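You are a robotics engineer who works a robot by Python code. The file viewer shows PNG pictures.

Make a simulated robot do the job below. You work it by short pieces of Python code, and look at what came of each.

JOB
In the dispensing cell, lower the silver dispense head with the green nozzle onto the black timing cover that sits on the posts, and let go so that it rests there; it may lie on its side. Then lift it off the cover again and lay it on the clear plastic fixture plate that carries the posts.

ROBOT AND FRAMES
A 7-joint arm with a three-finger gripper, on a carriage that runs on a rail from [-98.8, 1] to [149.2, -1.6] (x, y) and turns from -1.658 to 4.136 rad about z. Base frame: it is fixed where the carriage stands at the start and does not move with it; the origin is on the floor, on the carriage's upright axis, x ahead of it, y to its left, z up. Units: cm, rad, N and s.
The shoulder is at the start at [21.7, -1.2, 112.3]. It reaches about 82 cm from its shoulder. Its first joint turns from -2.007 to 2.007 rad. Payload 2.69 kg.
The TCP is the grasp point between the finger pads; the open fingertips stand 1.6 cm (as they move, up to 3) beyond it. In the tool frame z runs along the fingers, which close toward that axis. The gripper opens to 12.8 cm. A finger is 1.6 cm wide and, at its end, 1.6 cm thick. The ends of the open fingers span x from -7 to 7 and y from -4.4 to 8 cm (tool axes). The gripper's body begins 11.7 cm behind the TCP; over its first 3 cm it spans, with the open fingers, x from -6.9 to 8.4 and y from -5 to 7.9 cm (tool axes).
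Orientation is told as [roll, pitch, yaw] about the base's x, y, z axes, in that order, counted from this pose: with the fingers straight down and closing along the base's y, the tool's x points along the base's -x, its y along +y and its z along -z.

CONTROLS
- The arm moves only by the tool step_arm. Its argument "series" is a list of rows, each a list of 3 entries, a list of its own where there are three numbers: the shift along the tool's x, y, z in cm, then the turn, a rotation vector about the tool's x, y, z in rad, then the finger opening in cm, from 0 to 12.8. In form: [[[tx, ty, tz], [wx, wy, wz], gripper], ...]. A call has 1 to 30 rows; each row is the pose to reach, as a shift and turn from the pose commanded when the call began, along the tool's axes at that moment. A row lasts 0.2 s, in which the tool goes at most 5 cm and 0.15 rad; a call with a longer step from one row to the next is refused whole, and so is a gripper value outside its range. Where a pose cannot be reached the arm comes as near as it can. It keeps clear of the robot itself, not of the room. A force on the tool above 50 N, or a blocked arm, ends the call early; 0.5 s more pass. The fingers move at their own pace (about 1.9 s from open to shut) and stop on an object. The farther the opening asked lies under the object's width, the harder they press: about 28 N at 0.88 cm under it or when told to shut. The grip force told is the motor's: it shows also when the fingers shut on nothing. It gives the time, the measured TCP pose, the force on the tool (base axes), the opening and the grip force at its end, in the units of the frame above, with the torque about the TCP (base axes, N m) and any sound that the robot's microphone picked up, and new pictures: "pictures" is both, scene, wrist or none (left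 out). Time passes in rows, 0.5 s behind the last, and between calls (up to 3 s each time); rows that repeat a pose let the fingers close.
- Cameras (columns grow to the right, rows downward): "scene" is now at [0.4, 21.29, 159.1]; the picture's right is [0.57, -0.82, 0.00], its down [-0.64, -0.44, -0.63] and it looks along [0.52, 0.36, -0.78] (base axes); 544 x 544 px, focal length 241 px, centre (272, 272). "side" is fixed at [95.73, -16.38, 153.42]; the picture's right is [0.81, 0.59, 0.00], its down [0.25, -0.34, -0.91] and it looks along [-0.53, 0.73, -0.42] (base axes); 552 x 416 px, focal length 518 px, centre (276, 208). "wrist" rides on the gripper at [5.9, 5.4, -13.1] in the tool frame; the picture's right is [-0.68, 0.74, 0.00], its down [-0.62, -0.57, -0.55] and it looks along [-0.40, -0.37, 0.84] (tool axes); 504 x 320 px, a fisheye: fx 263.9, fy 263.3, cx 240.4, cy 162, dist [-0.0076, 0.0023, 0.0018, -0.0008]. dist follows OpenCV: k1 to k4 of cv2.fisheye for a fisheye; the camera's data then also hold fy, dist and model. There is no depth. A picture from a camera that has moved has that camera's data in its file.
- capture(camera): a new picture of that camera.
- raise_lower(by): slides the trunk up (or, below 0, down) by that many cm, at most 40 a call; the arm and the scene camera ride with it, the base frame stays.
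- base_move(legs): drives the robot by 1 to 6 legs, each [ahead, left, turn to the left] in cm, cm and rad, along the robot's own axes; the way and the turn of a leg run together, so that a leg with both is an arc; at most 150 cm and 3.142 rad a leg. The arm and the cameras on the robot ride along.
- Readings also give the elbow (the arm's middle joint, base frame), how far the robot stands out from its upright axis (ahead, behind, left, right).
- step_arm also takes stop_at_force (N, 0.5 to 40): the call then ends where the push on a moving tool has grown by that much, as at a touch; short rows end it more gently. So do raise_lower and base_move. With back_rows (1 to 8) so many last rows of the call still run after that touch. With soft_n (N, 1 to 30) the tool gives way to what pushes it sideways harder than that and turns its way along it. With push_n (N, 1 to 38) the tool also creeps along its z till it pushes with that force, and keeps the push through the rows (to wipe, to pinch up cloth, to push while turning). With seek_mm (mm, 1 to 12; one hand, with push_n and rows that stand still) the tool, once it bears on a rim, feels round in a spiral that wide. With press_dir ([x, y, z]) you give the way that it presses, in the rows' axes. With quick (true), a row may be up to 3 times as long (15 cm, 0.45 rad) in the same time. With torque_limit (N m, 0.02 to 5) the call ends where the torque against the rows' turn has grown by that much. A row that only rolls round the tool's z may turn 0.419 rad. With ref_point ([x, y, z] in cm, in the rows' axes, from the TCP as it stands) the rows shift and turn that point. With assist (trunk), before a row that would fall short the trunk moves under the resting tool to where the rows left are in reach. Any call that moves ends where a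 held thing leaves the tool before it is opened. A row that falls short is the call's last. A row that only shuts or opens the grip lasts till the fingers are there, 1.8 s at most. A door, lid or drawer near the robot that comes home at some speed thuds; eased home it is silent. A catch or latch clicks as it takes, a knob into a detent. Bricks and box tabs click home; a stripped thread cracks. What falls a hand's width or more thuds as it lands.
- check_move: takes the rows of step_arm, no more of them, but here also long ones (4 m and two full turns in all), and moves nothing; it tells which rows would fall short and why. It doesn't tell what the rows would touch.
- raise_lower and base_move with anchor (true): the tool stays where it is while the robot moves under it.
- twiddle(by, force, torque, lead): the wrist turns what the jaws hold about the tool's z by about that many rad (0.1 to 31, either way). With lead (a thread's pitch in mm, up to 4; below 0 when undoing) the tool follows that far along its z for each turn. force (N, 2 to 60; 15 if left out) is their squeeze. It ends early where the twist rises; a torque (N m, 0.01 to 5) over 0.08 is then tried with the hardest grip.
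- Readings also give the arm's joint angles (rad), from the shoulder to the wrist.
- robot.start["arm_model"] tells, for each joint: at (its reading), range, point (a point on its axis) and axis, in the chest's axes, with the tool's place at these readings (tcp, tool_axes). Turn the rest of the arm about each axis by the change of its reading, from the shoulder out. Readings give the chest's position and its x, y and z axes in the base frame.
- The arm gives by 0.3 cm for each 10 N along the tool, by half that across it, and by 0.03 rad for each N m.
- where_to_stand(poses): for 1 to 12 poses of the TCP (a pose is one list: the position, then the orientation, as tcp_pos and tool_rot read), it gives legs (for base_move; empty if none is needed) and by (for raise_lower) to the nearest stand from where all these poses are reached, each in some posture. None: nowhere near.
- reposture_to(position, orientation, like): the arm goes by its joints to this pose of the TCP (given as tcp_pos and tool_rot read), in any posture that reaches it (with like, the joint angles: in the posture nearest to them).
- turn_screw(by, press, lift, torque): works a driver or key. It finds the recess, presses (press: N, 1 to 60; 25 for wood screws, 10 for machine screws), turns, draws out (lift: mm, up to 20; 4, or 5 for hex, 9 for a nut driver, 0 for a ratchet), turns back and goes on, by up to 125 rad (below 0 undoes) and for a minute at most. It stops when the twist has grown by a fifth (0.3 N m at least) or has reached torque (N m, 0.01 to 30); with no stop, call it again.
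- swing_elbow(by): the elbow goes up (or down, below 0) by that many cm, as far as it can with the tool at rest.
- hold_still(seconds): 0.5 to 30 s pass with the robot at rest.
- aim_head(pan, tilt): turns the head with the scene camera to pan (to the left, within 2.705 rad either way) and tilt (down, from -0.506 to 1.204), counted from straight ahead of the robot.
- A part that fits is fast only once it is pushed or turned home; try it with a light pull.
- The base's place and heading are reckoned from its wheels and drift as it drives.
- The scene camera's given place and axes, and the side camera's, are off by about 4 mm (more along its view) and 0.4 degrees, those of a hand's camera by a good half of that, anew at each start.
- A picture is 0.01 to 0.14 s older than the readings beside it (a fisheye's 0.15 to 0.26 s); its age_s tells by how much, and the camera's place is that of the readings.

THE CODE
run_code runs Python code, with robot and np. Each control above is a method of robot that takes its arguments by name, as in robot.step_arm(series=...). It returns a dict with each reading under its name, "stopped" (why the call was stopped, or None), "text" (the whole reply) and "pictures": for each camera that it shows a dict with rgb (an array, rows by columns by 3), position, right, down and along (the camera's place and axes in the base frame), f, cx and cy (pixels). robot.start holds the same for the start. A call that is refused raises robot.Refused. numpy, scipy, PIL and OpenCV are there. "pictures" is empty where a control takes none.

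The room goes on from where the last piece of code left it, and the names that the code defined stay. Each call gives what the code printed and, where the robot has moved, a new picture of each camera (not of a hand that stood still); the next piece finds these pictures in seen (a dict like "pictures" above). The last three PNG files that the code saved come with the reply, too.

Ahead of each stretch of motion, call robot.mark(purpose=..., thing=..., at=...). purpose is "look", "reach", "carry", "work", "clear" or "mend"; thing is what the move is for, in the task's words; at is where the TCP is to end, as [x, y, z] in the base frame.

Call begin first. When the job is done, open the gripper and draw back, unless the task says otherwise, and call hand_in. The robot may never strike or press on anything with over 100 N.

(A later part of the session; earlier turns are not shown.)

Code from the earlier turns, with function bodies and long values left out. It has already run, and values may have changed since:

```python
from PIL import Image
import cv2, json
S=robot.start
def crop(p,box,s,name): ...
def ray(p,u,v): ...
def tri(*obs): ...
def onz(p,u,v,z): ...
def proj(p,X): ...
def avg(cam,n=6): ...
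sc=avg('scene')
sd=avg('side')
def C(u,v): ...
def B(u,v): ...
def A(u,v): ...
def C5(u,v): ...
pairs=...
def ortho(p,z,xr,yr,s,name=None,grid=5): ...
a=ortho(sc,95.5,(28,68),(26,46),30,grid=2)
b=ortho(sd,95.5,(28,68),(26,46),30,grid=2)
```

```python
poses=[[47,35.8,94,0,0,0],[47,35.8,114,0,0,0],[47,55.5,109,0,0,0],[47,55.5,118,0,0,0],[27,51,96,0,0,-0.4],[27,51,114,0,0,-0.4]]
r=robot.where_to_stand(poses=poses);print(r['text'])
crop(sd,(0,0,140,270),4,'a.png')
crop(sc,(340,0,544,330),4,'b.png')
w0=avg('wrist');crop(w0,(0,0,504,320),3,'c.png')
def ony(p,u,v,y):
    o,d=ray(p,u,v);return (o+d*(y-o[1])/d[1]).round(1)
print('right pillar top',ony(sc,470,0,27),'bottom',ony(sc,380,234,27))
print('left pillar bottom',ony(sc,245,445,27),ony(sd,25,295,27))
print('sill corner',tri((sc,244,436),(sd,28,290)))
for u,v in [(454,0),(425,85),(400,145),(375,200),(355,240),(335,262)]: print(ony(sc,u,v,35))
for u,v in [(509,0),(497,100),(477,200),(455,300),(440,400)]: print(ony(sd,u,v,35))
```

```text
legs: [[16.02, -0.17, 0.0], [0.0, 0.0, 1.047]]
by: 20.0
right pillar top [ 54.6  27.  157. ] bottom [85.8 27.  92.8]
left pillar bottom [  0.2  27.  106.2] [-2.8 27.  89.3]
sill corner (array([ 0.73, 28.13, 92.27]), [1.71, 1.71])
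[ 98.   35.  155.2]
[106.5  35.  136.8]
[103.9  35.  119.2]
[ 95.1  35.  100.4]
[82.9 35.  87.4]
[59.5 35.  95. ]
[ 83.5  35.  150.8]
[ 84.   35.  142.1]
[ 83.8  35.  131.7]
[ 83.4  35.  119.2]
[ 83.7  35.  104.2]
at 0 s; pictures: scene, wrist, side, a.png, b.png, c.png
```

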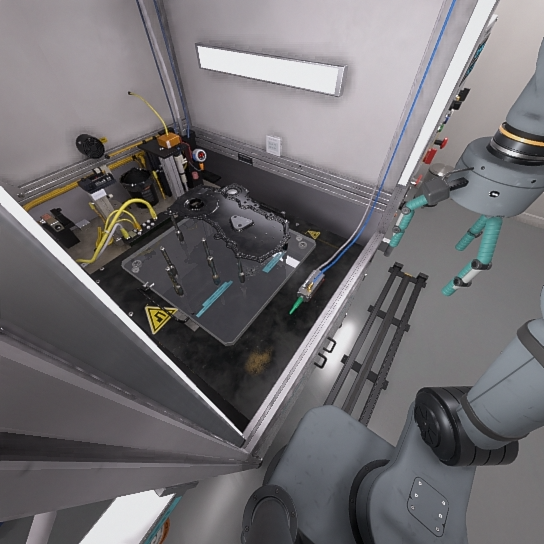

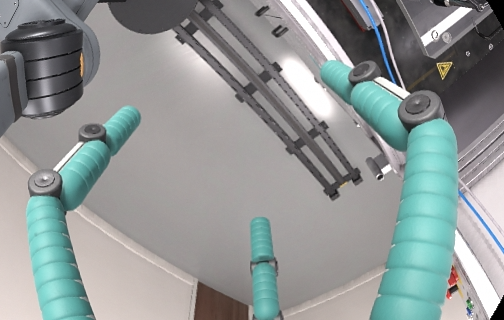

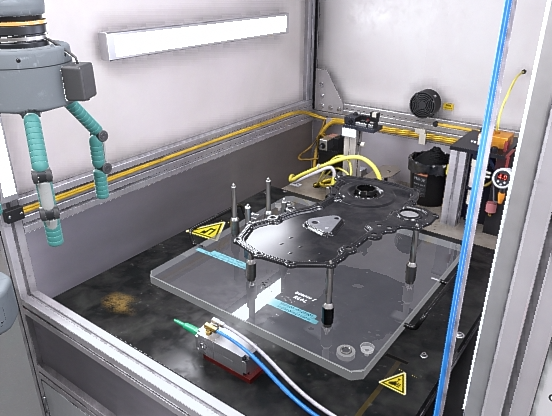

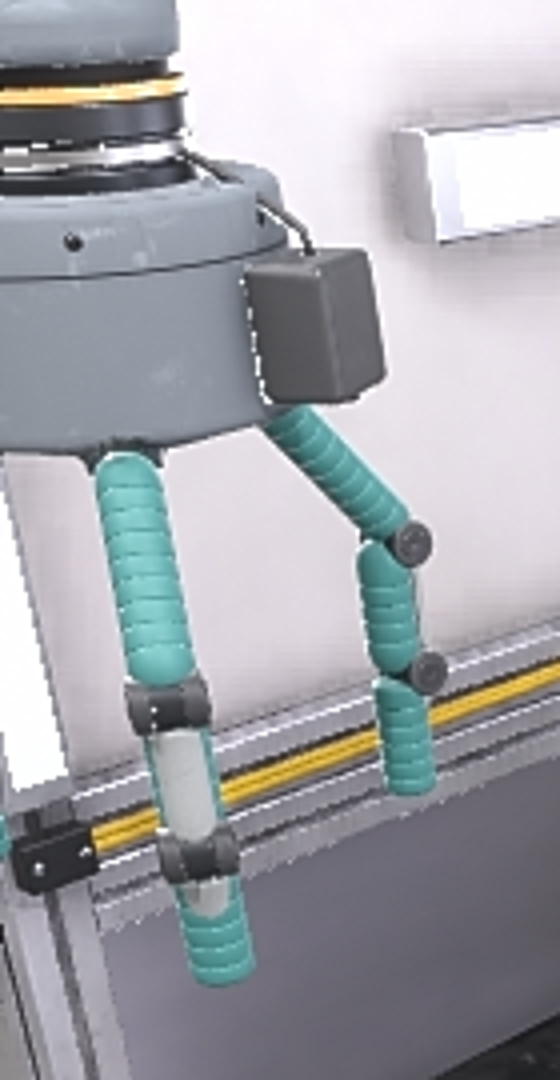

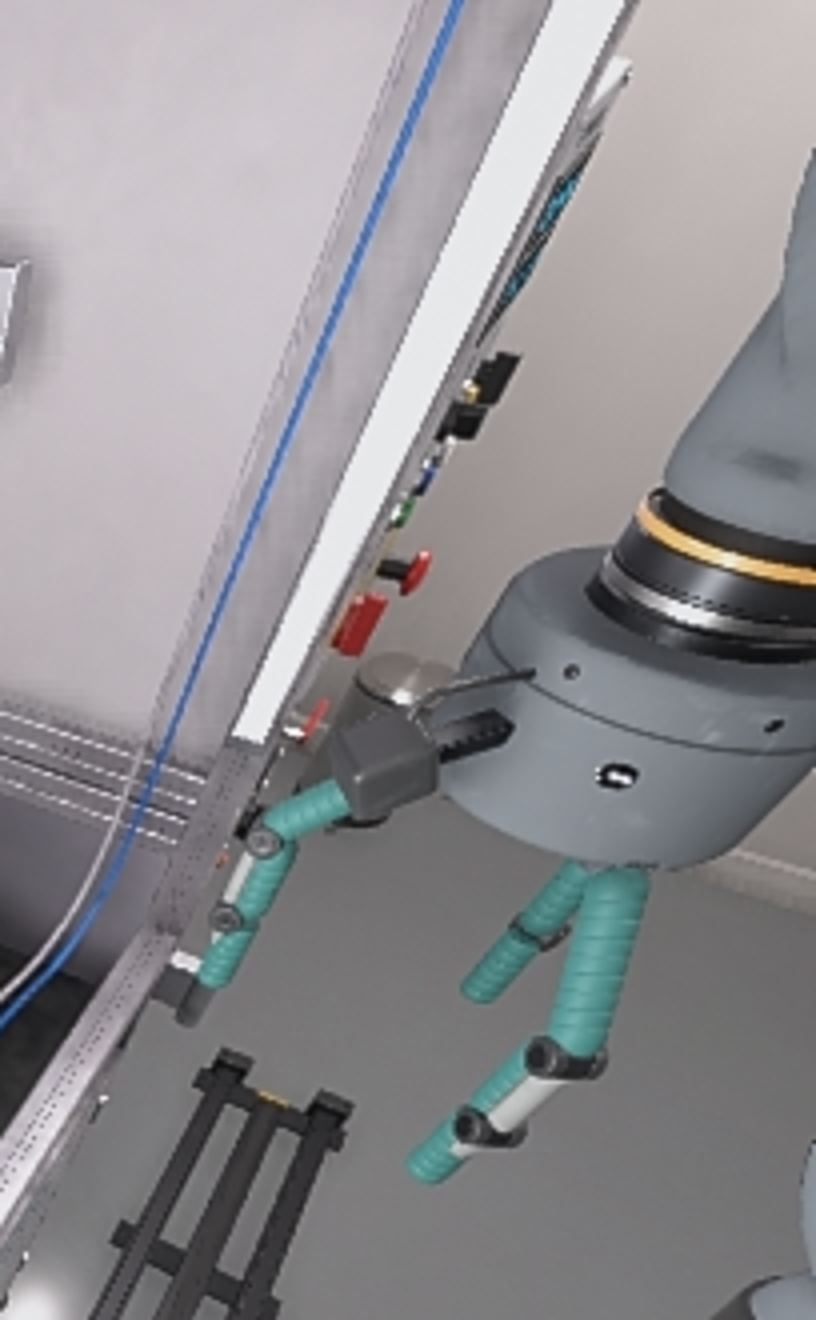

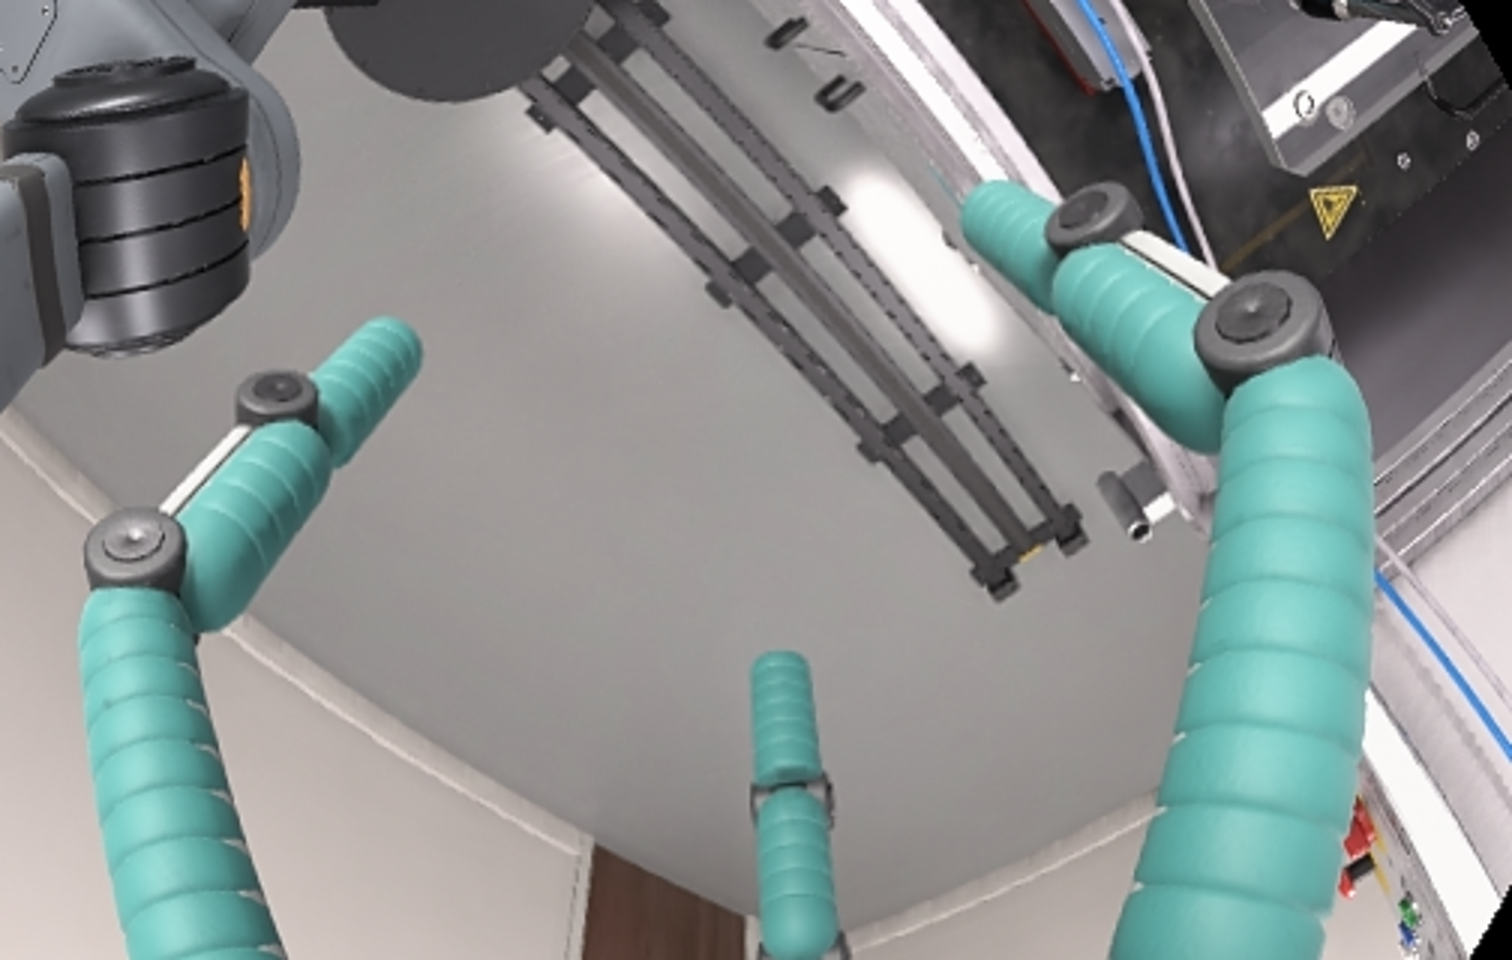

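```python
from scipy.spatial.transform import Rotation as Rot
from scipy.optimize import least_squares
AM=S['arm_model'];q0=np.array(AM['at']);RG=np.array(AM['range'])
def fk(q,base=(0,0,0),cz=114.24):
    R=Rot.from_euler('z',base[2]).as_matrix();t=np.array([base[0],base[1],cz]);pts=[]
    for i in range(7):
        p=np.array(AM['point'][i]);a=np.array(AM['axis'][i]);a=a/np.linalg.norm(a)
        pts.append(R@p+t)
        Ri=Rot.from_rotvec(a*(q[i]-q0[i])).as_matrix()
        t=t+R@(p-Ri@p);R=R@Ri
    return R@np.array(AM['tcp'])+t,R@np.array(AM['tool_axes']).T,np.array(pts)
R0=np.diag([-1.,1,-1])
def RM(rpy): return Rot.from_euler('xyz',rpy).as_matrix()@R0
def ik(pos,rpy,qs,base,cz=114.24):
    Rt=RM(rpy)
    def f(q):
        p,R,_=fk(q,base,cz)
        return np.r_[p-pos,30*Rot.from_matrix(R@Rt.T).as_rotvec(),0.05*(q-qs)]
    s=least_squares(f,np.clip(qs,RG[:,0]+1e-3,RG[:,1]-1e-3),bounds=(RG[:,0],RG[:,1]))
    return s.x,np.linalg.norm(s.fun[:6])
def sim(base,wps,cz=114.24,q=None):
    q=q0.copy() if q is None else np.array(q);p,R,_=fk(q,base,cz);cur=np.r_[p,Rot.from_matrix(R@R0).as_euler('xyz')]
    print('start',cur.round(2))
    for w in wps:
        w=np.array(w,float);em=0
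        for s in np.linspace(0,1,9)[1:]:
            x=cur+(w-cur)*s;q,e=ik(x[:3],x[3:],q,base,cz);em=max(em,e)
        cur=w;pts=fk(q,base,cz)[2]
        print(w,'err',round(em,2),q.round(2),'sh',pts[1].round(0),'el',pts[3].round(0))
Y=np.pi/3
wps=[[47,37.8,106,0,0,Y],[47,37.8,94,0,0,Y],[47,39,114,0,0,Y],[47,57.5,114,0,0,Y],[47,57.5,109,0,0,Y],[47,57.5,118,0,0,Y],[32,43,113,0,0,Y-0.3],[27,53,96,0,0,Y-0.4],[27,50,118,0,0,Y-0.4]]
for base in [(25,-0.3,1.047),(30,-0.3,0.85),(33,-0.3,1.047)]:
    print(base);sim(base,wps)
for uv in [(325,405),(305,418),(392,447),(270,480),(345,412)]:
    print(uv,[onz(sc,*uv,z) for z in (104,100,95)])
print('sill',[ (z,onz(sc,300,358,z),onz(sd,130,360,z)) for z in (92,93,94,95)])
crop(sc,(200,300,544,544),4,'a.png');crop(sd,(0,250,250,416),5,'b.png')
```

```text
(25, -0.3, 1.047)
start [ 34.2   42.12 127.84   0.     0.     1.05]
[ 47.          37.8        106.           0.           0.
   1.04719755] err 0.0 [ 0.42 -0.69 -0.03  2.14 -0.33  1.21 -0.07] sh [ 41.  14. 112.] el [ 41.  17. 143.]
[47.         37.8        94.          0.          0.          1.04719755] err 0.0 [ 0.43 -0.71  0.26  2.4  -0.14  0.55  0.13] sh [ 41.  14. 112.] el [ 44.  24. 141.]
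[ 47.          39.         114.           0.           0.
   1.04719755] err 0.0 [ 0.41 -0.68 -0.05  1.82 -0.49  1.64 -0.22] sh [ 41.  14. 112.] el [ 41.  16. 143.]
[ 47.          57.5        114.           0.           0.
   1.04719755] err 0.0 [ 0.1  -0.39  0.55  0.95 -0.67  2.01 -0.39] sh [ 37.  18. 112.] el [ 42.  35. 137.]
[ 47.          57.5        109.           0.           0.
   1.04719755] err 0.0 [ 0.18 -0.49  0.55  1.16 -0.52  1.71 -0.21] sh [ 38.  17. 112.] el [ 42.  34. 137.]
[ 47.          57.5        118.           0.           0.
   1.04719755] err 0.0 [-0.02 -0.22  0.6   0.67 -0.89  2.38 -0.66] sh [ 36.  19. 112.] el [ 41.  37. 136.]
[ 32.          43.         113.           0.           0.
   0.74719755] err 0.0 [-0.07 -0.57 -0.1   1.91 -0.47  1.59  0.47] sh [ 35.  19. 112.] el [ 35.  20. 143.]
[27.         53.         96.          0.          0.          0.64719755] err 0.0 [-0.19 -0.51  0.44  1.96 -0.23  0.87  0.88] sh [ 33.  20. 112.] el [ 30.  35. 139.]
[ 27.          50.         118.           0.           0.
   0.64719755] err 0.0 [-0.24 -0.46  0.13  1.43 -0.62  1.93  0.48] sh [ 32.  20. 112.] el [ 31.  27. 142.]
(30, -0.3, 0.85)
start [ 47.32  39.5  127.84   0.     0.     0.85]
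[ 47.          37.8        106.           0.           0.
   1.04719755] err 0.0 [ 0.17 -0.85 -0.05  2.17 -0.33  1.2   0.16] sh [ 46.  14. 112.] el [ 46.  16. 143.]
[47.         37.8        94.          0.          0.          1.04719755] err 0.0 [ 0.18 -0.88  0.24  2.43 -0.14  0.54  0.36] sh [ 46.  14. 112.] el [ 47.  24. 141.]
[ 47.          39.         114.           0.           0.
   1.04719755] err 0.0 [ 0.15 -0.83 -0.08  1.85 -0.49  1.64 -0.01] sh [ 46.  14. 112.] el [ 46.  15. 143.]
[ 47.          57.5        114.           0.           0.
   1.04719755] err 0.0 [-0.13 -0.48  0.52  1.   -0.65  1.98 -0.23] sh [ 43.  17. 112.] el [ 45.  35. 137.]
[ 47.          57.5        109.           0.           0.
   1.04719755] err 0.0 [-0.05 -0.59  0.53  1.2  -0.51  1.69 -0.07] sh [ 44.  17. 112.] el [ 45.  34. 137.]
[ 47.          57.5        118.           0.           0.
   1.04719755] err 0.0 [-0.25 -0.32  0.55  0.77 -0.84  2.29 -0.46] sh [ 41.  18. 112.] el [ 44.  36. 137.]
[ 32.          43.         113.           0.           0.
   0.74719755] err 0.0 [-0.28 -0.78 -0.03  1.84 -0.47  1.59  0.69] sh [ 41.  18. 112.] el [ 40.  21. 143.]
[27.         53.         96.          0.          0.          0.64719755] err 0.0 [-0.36 -0.71  0.51  1.82 -0.25  0.94  1.03] sh [ 40.  19. 112.] el [ 34.  35. 138.]
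[ 27.          50.         118.           0.           0.
   0.64719755] err 0.0 [-0.47 -0.59  0.2   1.33 -0.64  1.96  0.62] sh [ 38.  19. 112.] el [ 35.  28. 142.]
(33, -0.3, 1.047)
start [ 42.2   42.12 127.84   0.     0.     1.05]
[ 47.          37.8        106.           0.           0.
   1.04719755] err 0.0 [ 0.24 -0.75 -0.13  2.25 -0.33  1.2   0.19] sh [ 47.  16. 112.] el [ 47.  16. 143.]
[47.         37.8        94.          0.          0.          1.04719755] err 0.0 [ 0.23 -0.75  0.19  2.53 -0.12  0.49  0.39] sh [ 47.  16. 112.] el [ 47.  25. 142.]
[ 47.          39.         114.           0.           0.
   1.04719755] err 0.0 [ 0.24 -0.75 -0.15  1.92 -0.49  1.64  0.02] sh [ 47.  16. 112.] el [ 47.  15. 143.]
[ 47.          57.5        114.           0.           0.
   1.04719755] err 0.0 [ 0.02 -0.47  0.46  1.1  -0.62  1.92 -0.17] sh [ 44.  18. 112.] el [ 45.  34. 138.]
[ 47.          57.5        109.           0.           0.
   1.04719755] err 0.0 [ 0.08 -0.55  0.47  1.3  -0.49  1.64 -0.02] sh [ 45.  18. 112.] el [ 46.  34. 138.]
[ 47.          57.5        118.           0.           0.
   1.04719755] err 0.0 [-0.06 -0.35  0.49  0.88 -0.78  2.21 -0.36] sh [ 43.  19. 112.] el [ 45.  35. 138.]
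[ 32.          43.         113.           0.           0.
   0.74719755] err 0.0 [-0.18 -0.72 -0.07  1.88 -0.47  1.59  0.73] sh [ 41.  20. 112.] el [ 41.  21. 143.]
[27.         53.         96.          0.          0.          0.64719755] err 0.0 [-0.26 -0.64  0.49  1.87 -0.24  0.91  1.06] sh [ 40.  20. 112.] el [ 34.  35. 138.]
[ 27.          50.         118.           0.           0.
   0.64719755] err 0.0 [-0.35 -0.54  0.18  1.36 -0.64  1.95  0.66] sh [ 39.  20. 112.] el [ 35.  28. 142.]
(325, 405) [array([ 14.6,  18. , 104. ]), array([ 15.63,  17.76, 100.  ]), array([16.92, 17.46, 95.  ])]
(305, 418) [array([ 10.3 ,  20.21, 104.  ]), array([ 11.02,  20.13, 100.  ]), array([11.92, 20.03, 95.  ])]
(392, 447) [array([ 15.41,   4.64, 104.  ]), array([ 16.5 ,   3.43, 100.  ]), array([17.87,  1.92, 95.  ])]
(270, 480) [array([ -1.22,  20.59, 104.  ]), array([ -1.34,  20.54, 100.  ]), array([-1.49, 20.47, 95.  ])]
(345, 412) [array([ 15.75,  14.14, 104.  ]), array([ 16.86,  13.62, 100.  ]), array([18.26, 12.97, 95.  ])]
sill [(92, array([24.22, 28.28, 92.  ]), array([34.28, 25.17, 92.  ])), (93, array([23.86, 28.17, 93.  ]), array([35.28, 24.49, 93.  ])), (94, array([23.51, 28.07, 94.  ]), array([36.28, 23.82, 94.  ])), (95, array([23.15, 27.96, 95.  ]), array([37.28, 23.14, 95.  ]))]
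at 0 s; pictures: a.png, b.png
```

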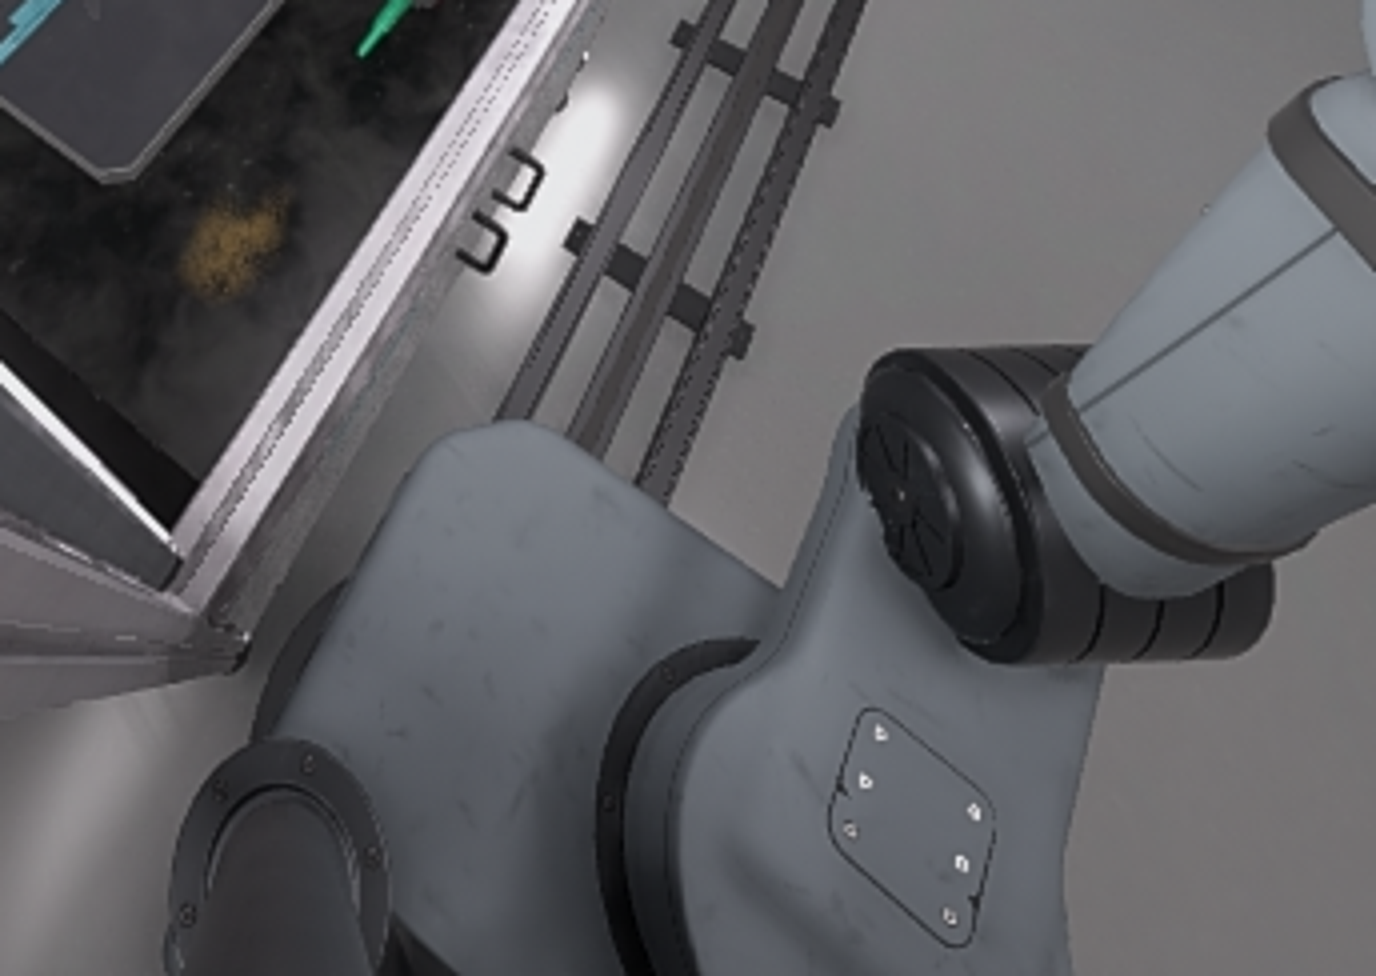

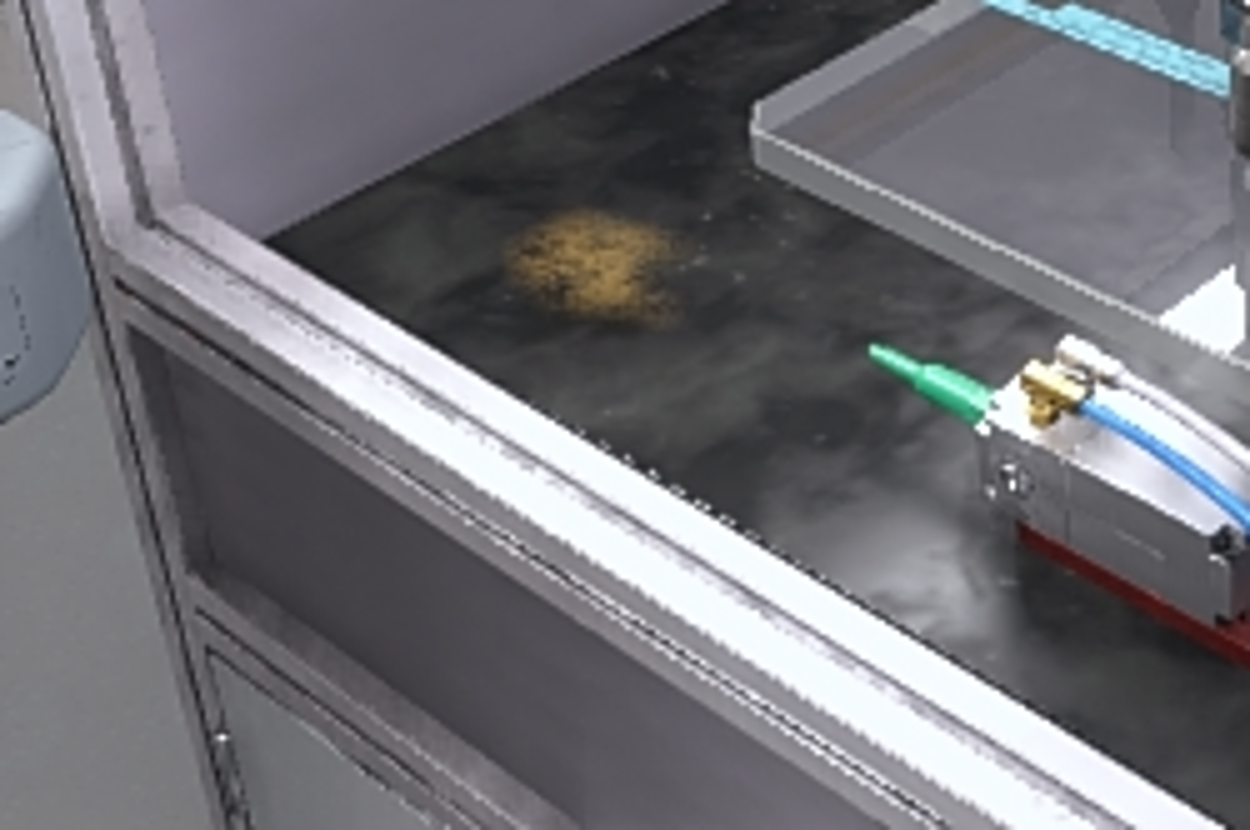

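```python
last=S
def show(r):
    global last
    if 'tcp_pos' in r: last=r
    print({k:r.get(k) for k in ('stopped','t','tcp_pos','tool_rot','force','torque','opening','finger_force','joint angles','elbow','robot x, y, heading','chest position')})
    ex=[l for l in r['text'].split('\n') if l.split(':')[0] not in S]
    if ex: print(ex)
def rows_from(poses,grips,cur=None):
    cur=cur or last
    p0=np.array(cur['tcp_pos']);Rc=RM(cur['tool_rot']);out=[]
    for x,g in zip(poses,grips):
        out.append([(Rc.T@(np.array(x[:3])-p0)).round(3).tolist(),Rot.from_matrix(Rc.T@RM(x[3:])).as_rotvec().round(4).tolist(),round(float(g),2)])
    return out
def path(wps,n,rnd=3,ramp=0.25):
    pts=np.array([np.r_[last['tcp_pos'],last['tool_rot']]]+[list(w) for w in wps],float)
    dense=[pts[0]]
    for i in range(1,len(pts)-1):
        a,b,c=pts[i-1:i+2];la=np.linalg.norm((b-a)[:3]);lc=np.linalg.norm((c-b)[:3])
        s=b+(a-b)*min(rnd/la,0.5);e=b+(c-b)*min(rnd/lc,0.5)
        for t in np.linspace(0,1,15): dense.append((1-t)**2*s+2*t*(1-t)*b+t*t*e)
    dense.append(pts[-1]);dense=np.array(dense)
    L=np.r_[0,np.cumsum(np.linalg.norm(np.diff(dense,axis=0)*[1,1,1,10,10,10],axis=1)+1e-9)]
    t=(np.arange(n)+0.5)/n;v=np.minimum(1,np.minimum(t,1-t)/ramp);s=np.cumsum(v)/v.sum()*L[-1]
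    return np.stack([np.interp(s,L,dense[:,k]) for k in range(6)],1)
def go(wps,n,g,g0=None,rnd=3,ramp=0.25,**kw):
    ps=path(wps,n,rnd,ramp);gs=np.full(n,g) if g0 is None else np.linspace(g0,g,n+1)[1:]
    r=robot.step_arm(series=rows_from(ps,gs),**kw);show(r);return r
AH,TU=29,0.83
tgt=np.array([47,37.8]);c,s=np.cos(TU),np.sin(TU)
rel=np.array([[c,s],[-s,c]])@(tgt-np.array([AH-0.1,-0.3]))+[-0.1,0]
print(rel)
robot.mark(purpose='reach',thing='silver dispense head',at=[47,37.8,111])
r=go([[rel[0],rel[1],111,0,0,Y-0.01-TU]],7,10.5)
if not r['stopped']:
    r=robot.base_move(legs=[[AH,-0.3,0],[0,0,TU]]);show(r)
```

```text
[40.2304365  12.35620864]
{'stopped': None, 't': 1.9, 'tcp_pos': [40.3, 12.44, 110.97], 'tool_rot': [0.005, 0.0, 0.209], 'force': [0.4, 0.3, 0.0], 'torque': [-0.04, 0.03, -0.04], 'opening': 10.48, 'finger_force': 0.2, 'joint angles': [0.201, -0.883, -0.08, 1.979, -0.421, 1.471, 0.047], 'elbow': [22.35, -2.38, 143.51], 'robot x, y, heading': [-0.1, 0.01, -0.001], 'chest position': [0.06, 0.02, 114.24]}
["joints allow a turn about the tool's z of: [3.316, -3.142]"]
{'stopped': None, 't': 5.9, 'tcp_pos': [46.83, 37.86, 111.08], 'tool_rot': [-0.003, 0.001, 1.041], 'force': [-0.4, -0.2, -0.8], 'torque': [-0.03, -0.01, -0.01], 'opening': 10.48, 'finger_force': 0.1, 'joint angles': [0.197, -0.883, -0.077, 1.976, -0.428, 1.477, 0.049], 'elbow': [45.63, 14.53, 143.28], 'robot x, y, heading': [28.75, -0.43, 0.831], 'chest position': [28.76, -0.32, 114.37]}
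at 6 s; pictures: scene, wrist, side
```

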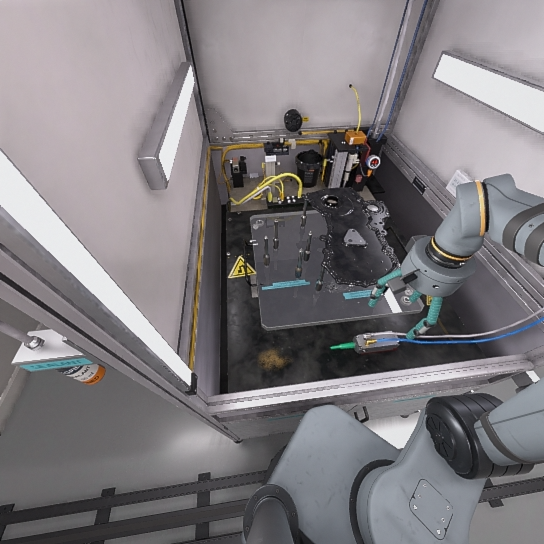

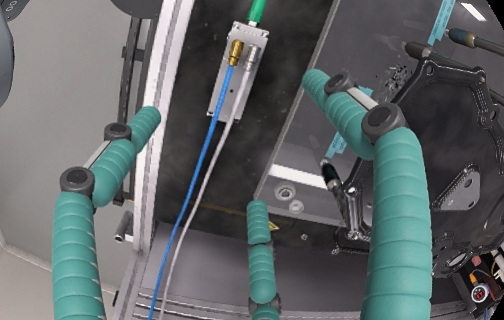

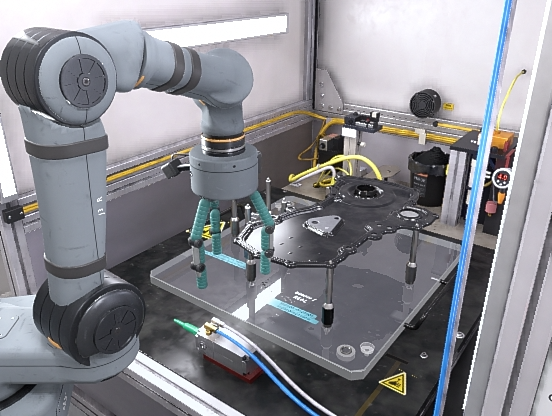

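```python
w1=avg('wrist');sc1=avg('scene');sd1=avg('side')
print(w1['position'],sc1['position'])
crop(w1,(170,0,310,140),8,'a.png')
crop(sc1,(320,270,450,370),9,'b.png')
crop(sd1,(160,240,300,400),7,'c.png')
```

```text
[ 39.25  35.51 123.96] [ 13.35  14.36 159.08]
at 6 s; pictures: a.png, b.png, c.png
```

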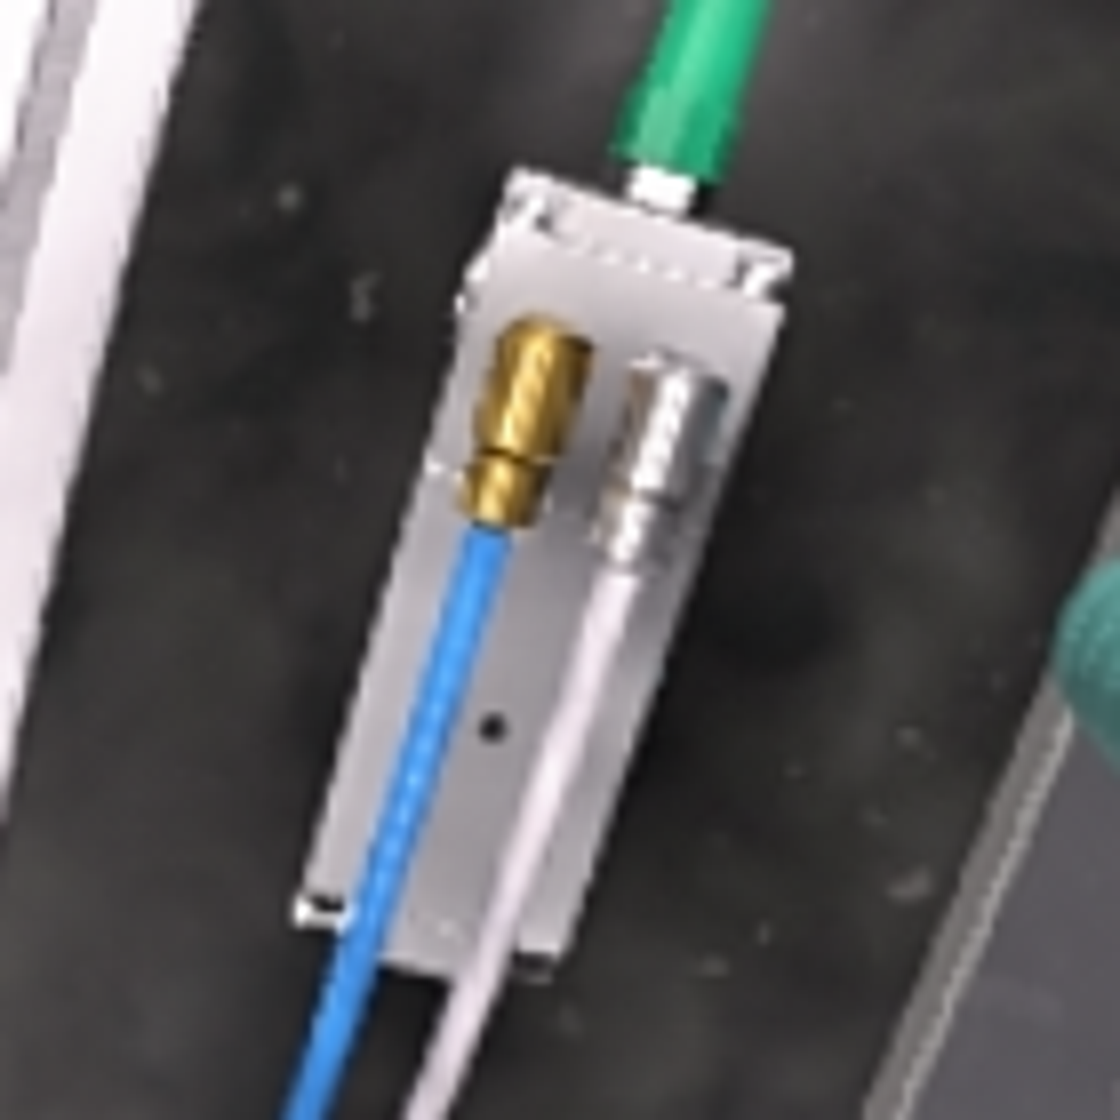

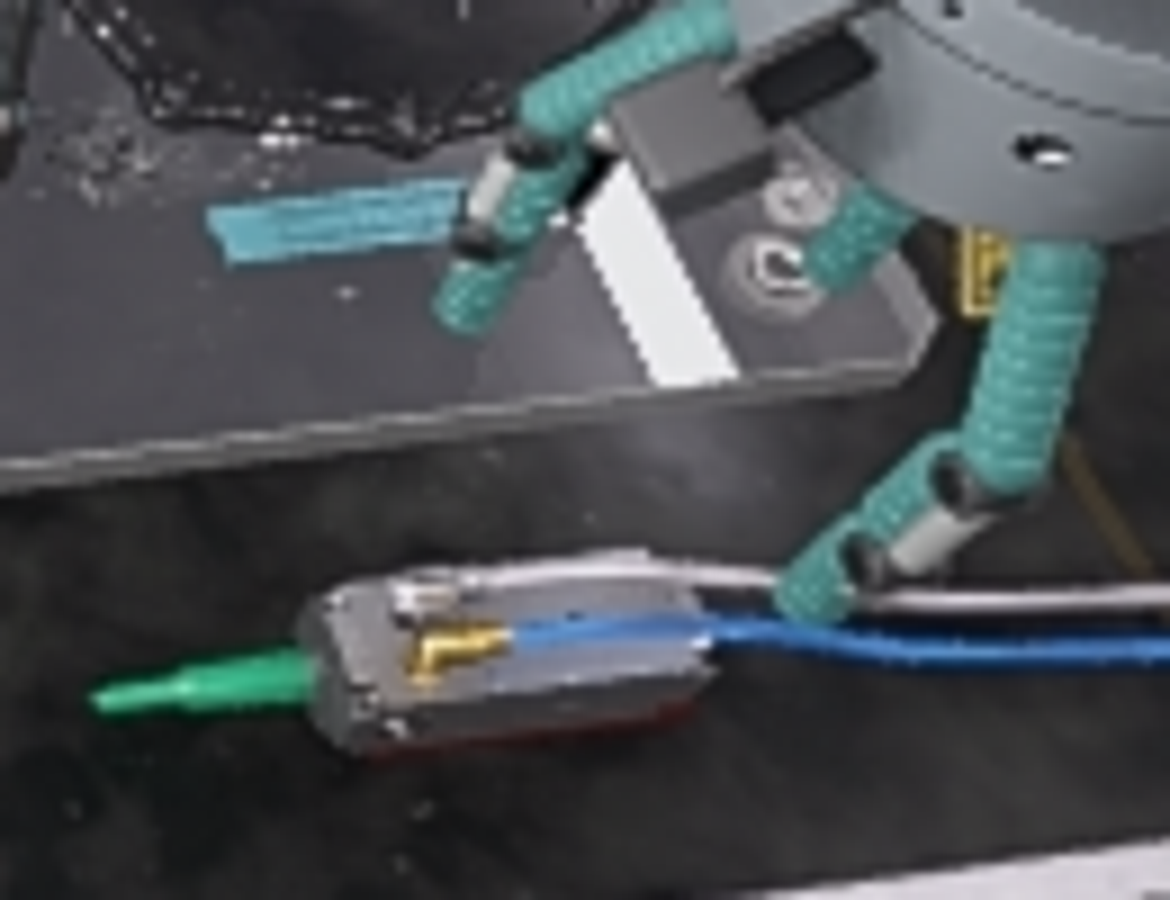

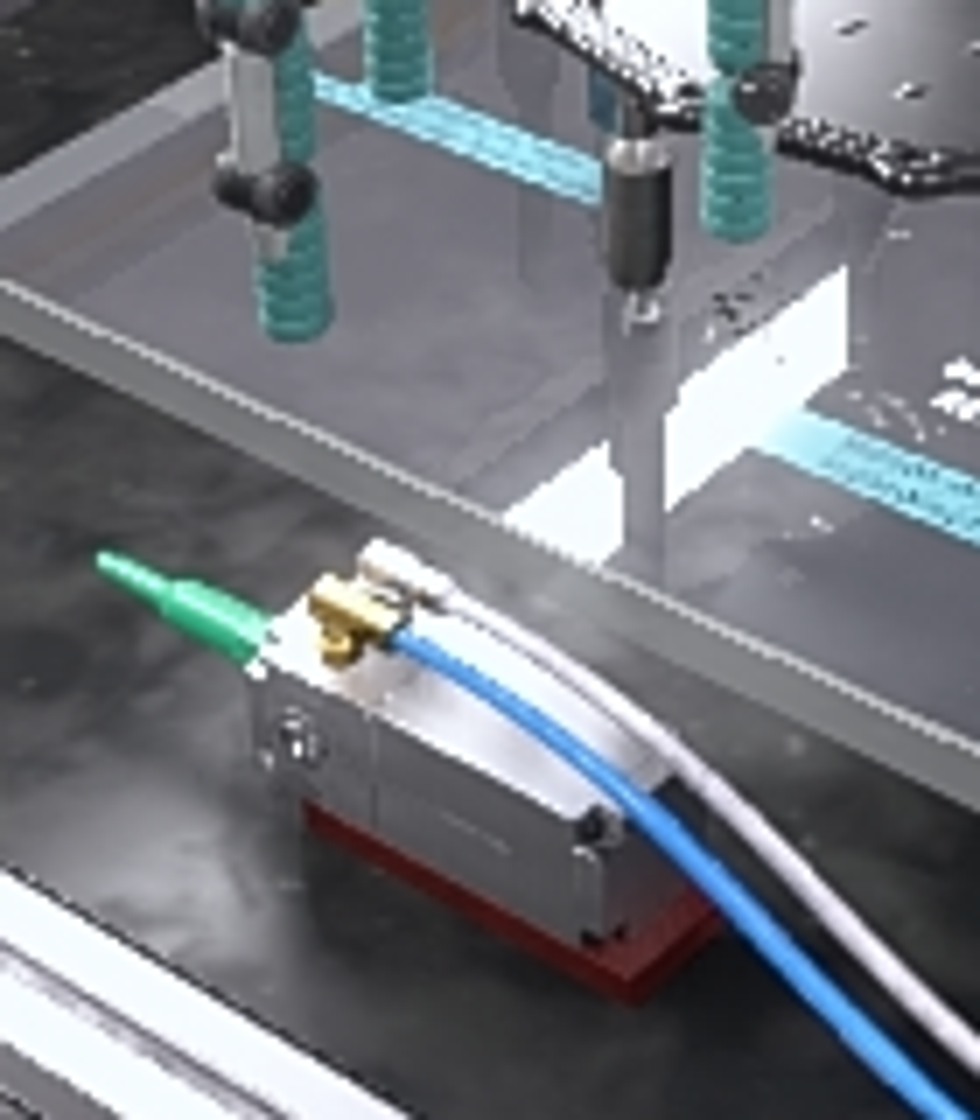

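```python
W=lambda u,v:(w1,170+u/8,v/8)
SC=lambda u,v:(sc1,320+u/9,270+v/9)
SD=lambda u,v:(sd1,160+u/7,240+v/7)
print('brass end',tri(W(492,525),SC(508,636),SD(392,640)),tri(W(492,525),SD(392,640)),tri(SC(508,636),SD(392,640)))
print('seam front',tri(W(428,465),SD(375,712)))
print('rear notch',tri(W(308,888),SD(570,818)))
print('nozzle base',tri(W(668,168),SC(312,672),SD(258,640)))
print('tip front',tri(SC(808,597),SD(297,320)),'tip BL',tri(SC(460,310),SD(400,82)),'tip BR',tri(SC(828,268),SD(735,220)))
print('ring',tri((w1,285.5,191.5),SC(778,268),A(823,758)))
for z in (95.2,95.6,96):
    print(z,[onz(*W(u,v),z)[:2] for u,v in [(515,170),(795,250),(428,465),(308,888),(782,312),(563,955),(410,972)]])
for z in (90,90.3):
    print(z,[onz(*SD(u,v),z)[:2] for u,v in [(305,825),(632,1003)]])
a=ortho(w1,95.6,(34,62),(28,46),36,'a.png',grid=2)
ortho(w1,105,(30,66),(44,76),28,'b.png')
ortho(sc1,105,(30,66),(44,76),28,'c.png')
```

```text
brass end (array([45.  , 36.35, 96.42]), [0.24, 0.6, 0.61]) (array([45.04, 36.04, 96.3 ]), [0.34, 0.34]) (array([44.84, 36.45, 96.31]), [0.59, 0.59])
seam front (array([44.95, 35.13, 94.55]), [0.16, 0.16])
rear notch (array([51.48, 35.02, 94.75]), [0.31, 0.31])
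nozzle base (array([39.81, 37.07, 93.59]), [0.3, 0.62, 0.82])
tip front (array([ 46.46,  32.19, 108.51]), [0.41, 0.41]) tip BL (array([ 41.22,  41.27, 108.55]), [0.29, 0.29]) tip BR (array([ 51.75,  41.21, 108.47]), [0.31, 0.31])
ring (array([62.78, 50.31, 91.65]), [0.13, 0.45, 0.34])
95.2 [array([40.66, 35.21]), array([40.58, 39.04]), array([44.92, 35.26]), array([51.51, 35.26]), array([41.46, 39.15]), array([51.47, 39.17]), array([52.4 , 37.06])]
95.6 [array([40.64, 35.21]), array([40.56, 38.99]), array([44.84, 35.26]), array([51.33, 35.27]), array([41.43, 39.09]), array([51.3 , 39.12]), array([52.22, 37.04])]
96 [array([40.62, 35.22]), array([40.55, 38.94]), array([44.77, 35.26]), array([51.16, 35.27]), array([41.39, 39.04]), array([51.13, 39.07]), array([52.03, 37.02])]
90 [array([42.47, 34.65]), array([53.12, 34.7 ])]
90.3 [array([42.72, 34.4 ]), array([53.32, 34.46])]
at 6 s; pictures: a.png, b.png, c.png
```

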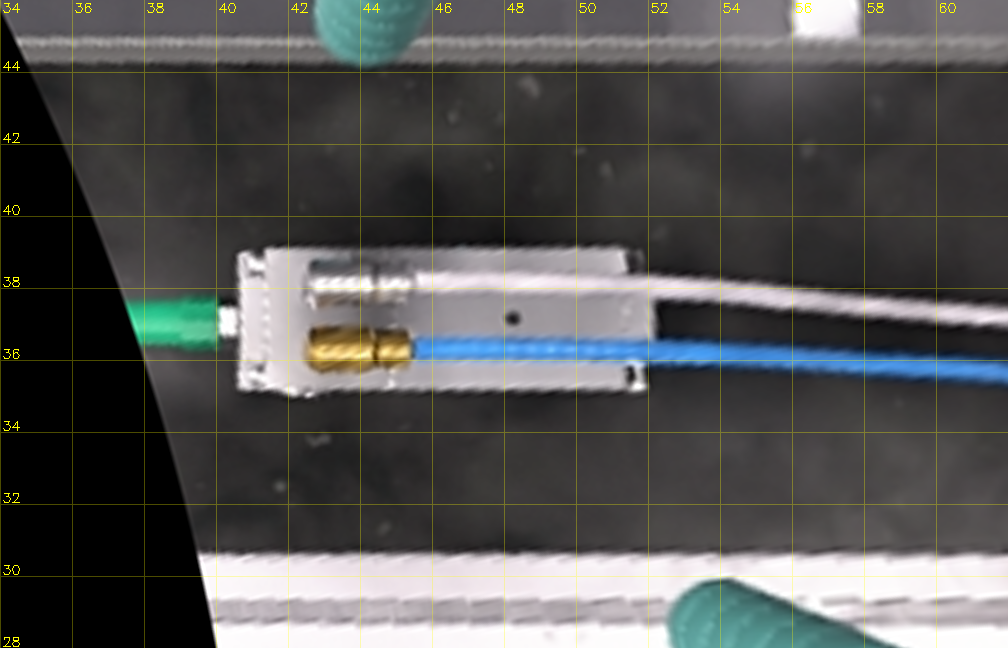

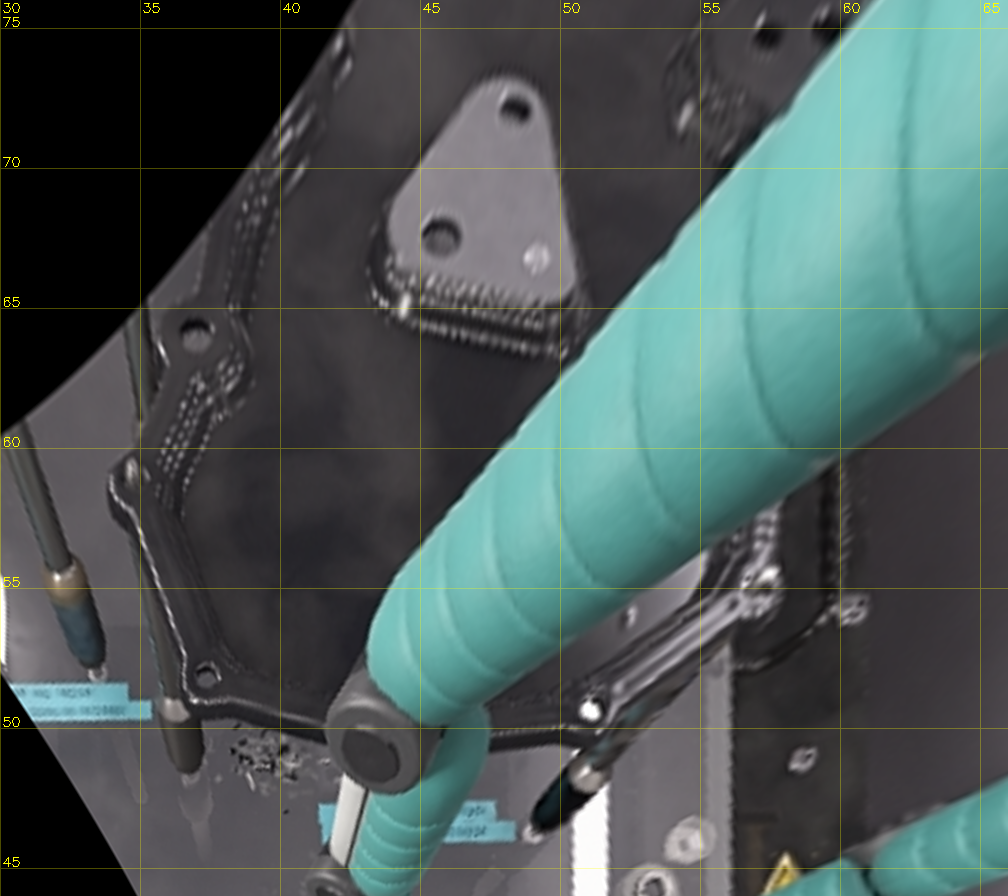

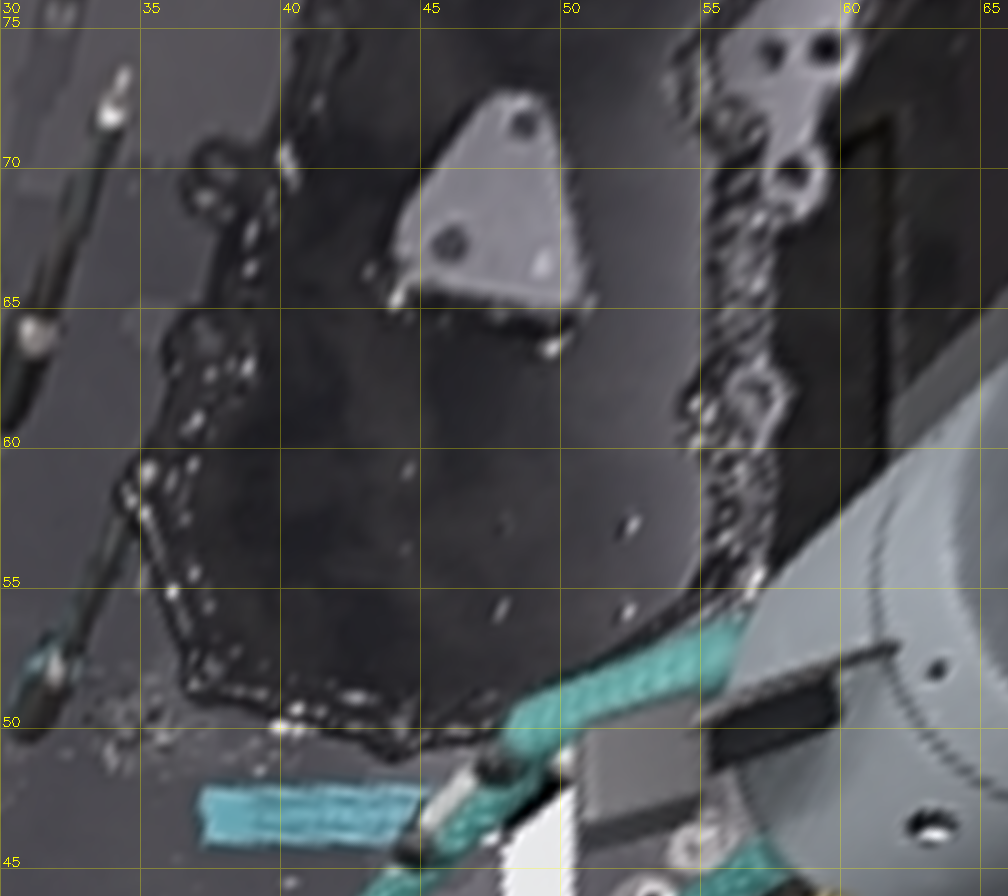

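```python
G=[46.8,38.05,94.1,0,0,1.045]
robot.mark(purpose='reach',thing='silver dispense head',at=G[:3])
r=go([G],9,10.5,ramp=0.35)
if not r['stopped'] and np.linalg.norm(r['force'])<4:
    F0=np.array(r['force'])
    r=robot.step_arm(series=[[[0,0,0],[0,0,0],0]]);show(r)
```

```text
{'stopped': None, 't': 8.1, 'tcp_pos': [46.61, 37.84, 94.04], 'tool_rot': [0.001, 0.001, 1.038], 'force': [0.5, -0.7, -0.3], 'torque': [-0.04, -0.02, 0.02], 'opening': 10.48, 'finger_force': 0.0, 'joint angles': [0.208, -0.904, 0.264, 2.398, -0.138, 0.559, 0.342], 'elbow': [45.83, 24.03, 141.03], 'robot x, y, heading': [28.75, -0.43, 0.83], 'chest position': [28.79, -0.34, 114.37]}
["joints allow a turn about the tool's z of: [2.967, -3.316]"]
{'stopped': None, 't': 9.7, 'tcp_pos': [46.6, 37.84, 94.07], 'tool_rot': [0.002, 0.002, 1.042], 'force': [-0.3, -0.5, -0.6], 'torque': [-0.01, 0.05, -0.06], 'opening': 5.72, 'finger_force': 27.4, 'joint angles': [0.208, -0.904, 0.262, 2.4, -0.138, 0.559, 0.339], 'elbow': [45.83, 24.03, 141.03], 'robot x, y, heading': [28.75, -0.43, 0.83], 'chest position': [28.79, -0.33, 114.37]}
['mean force: [0.1, -0.19, 0.12]', "joints allow a turn about the tool's z of: [2.967, -3.316]"]
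at 10 s; pictures: scene, wrist, side
```

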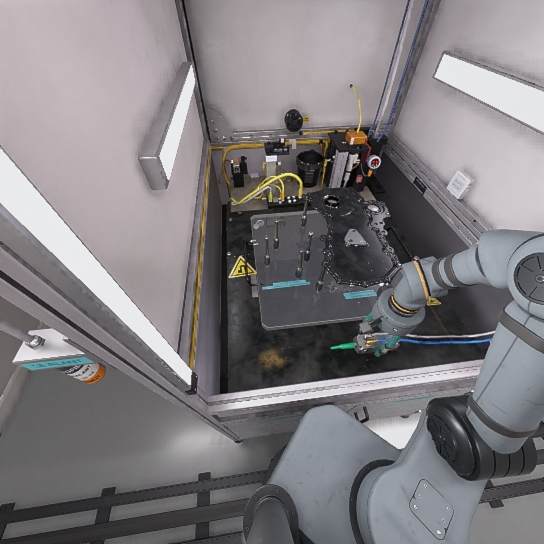

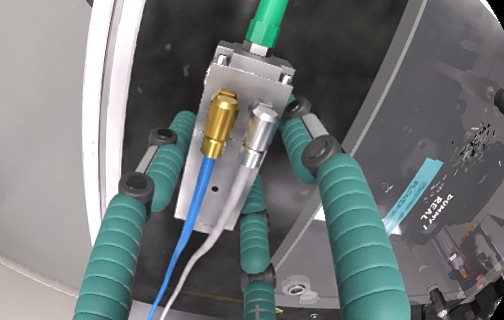

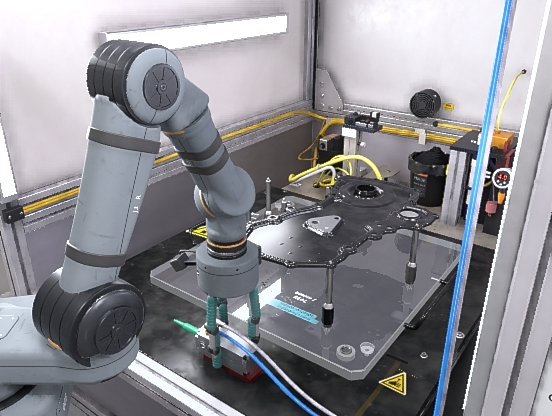

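```python
wg=seen['wrist']
robot.mark(purpose='carry',thing='silver dispense head onto the black timing cover',at=[46,58.5,108.9])
wps=[[46.6,37.9,115,0,0,1.043],[46,58.5,115,0,0,1.043],[46,58.5,111.5,0,0,1.043]]
ps=path(wps,22,6,0.25)
chk=robot.check_move(series=rows_from(ps,[0]*22));print(chk['text'])
```

```text
every row is in reach
at 10 s; pictures: scene, wrist, side
```

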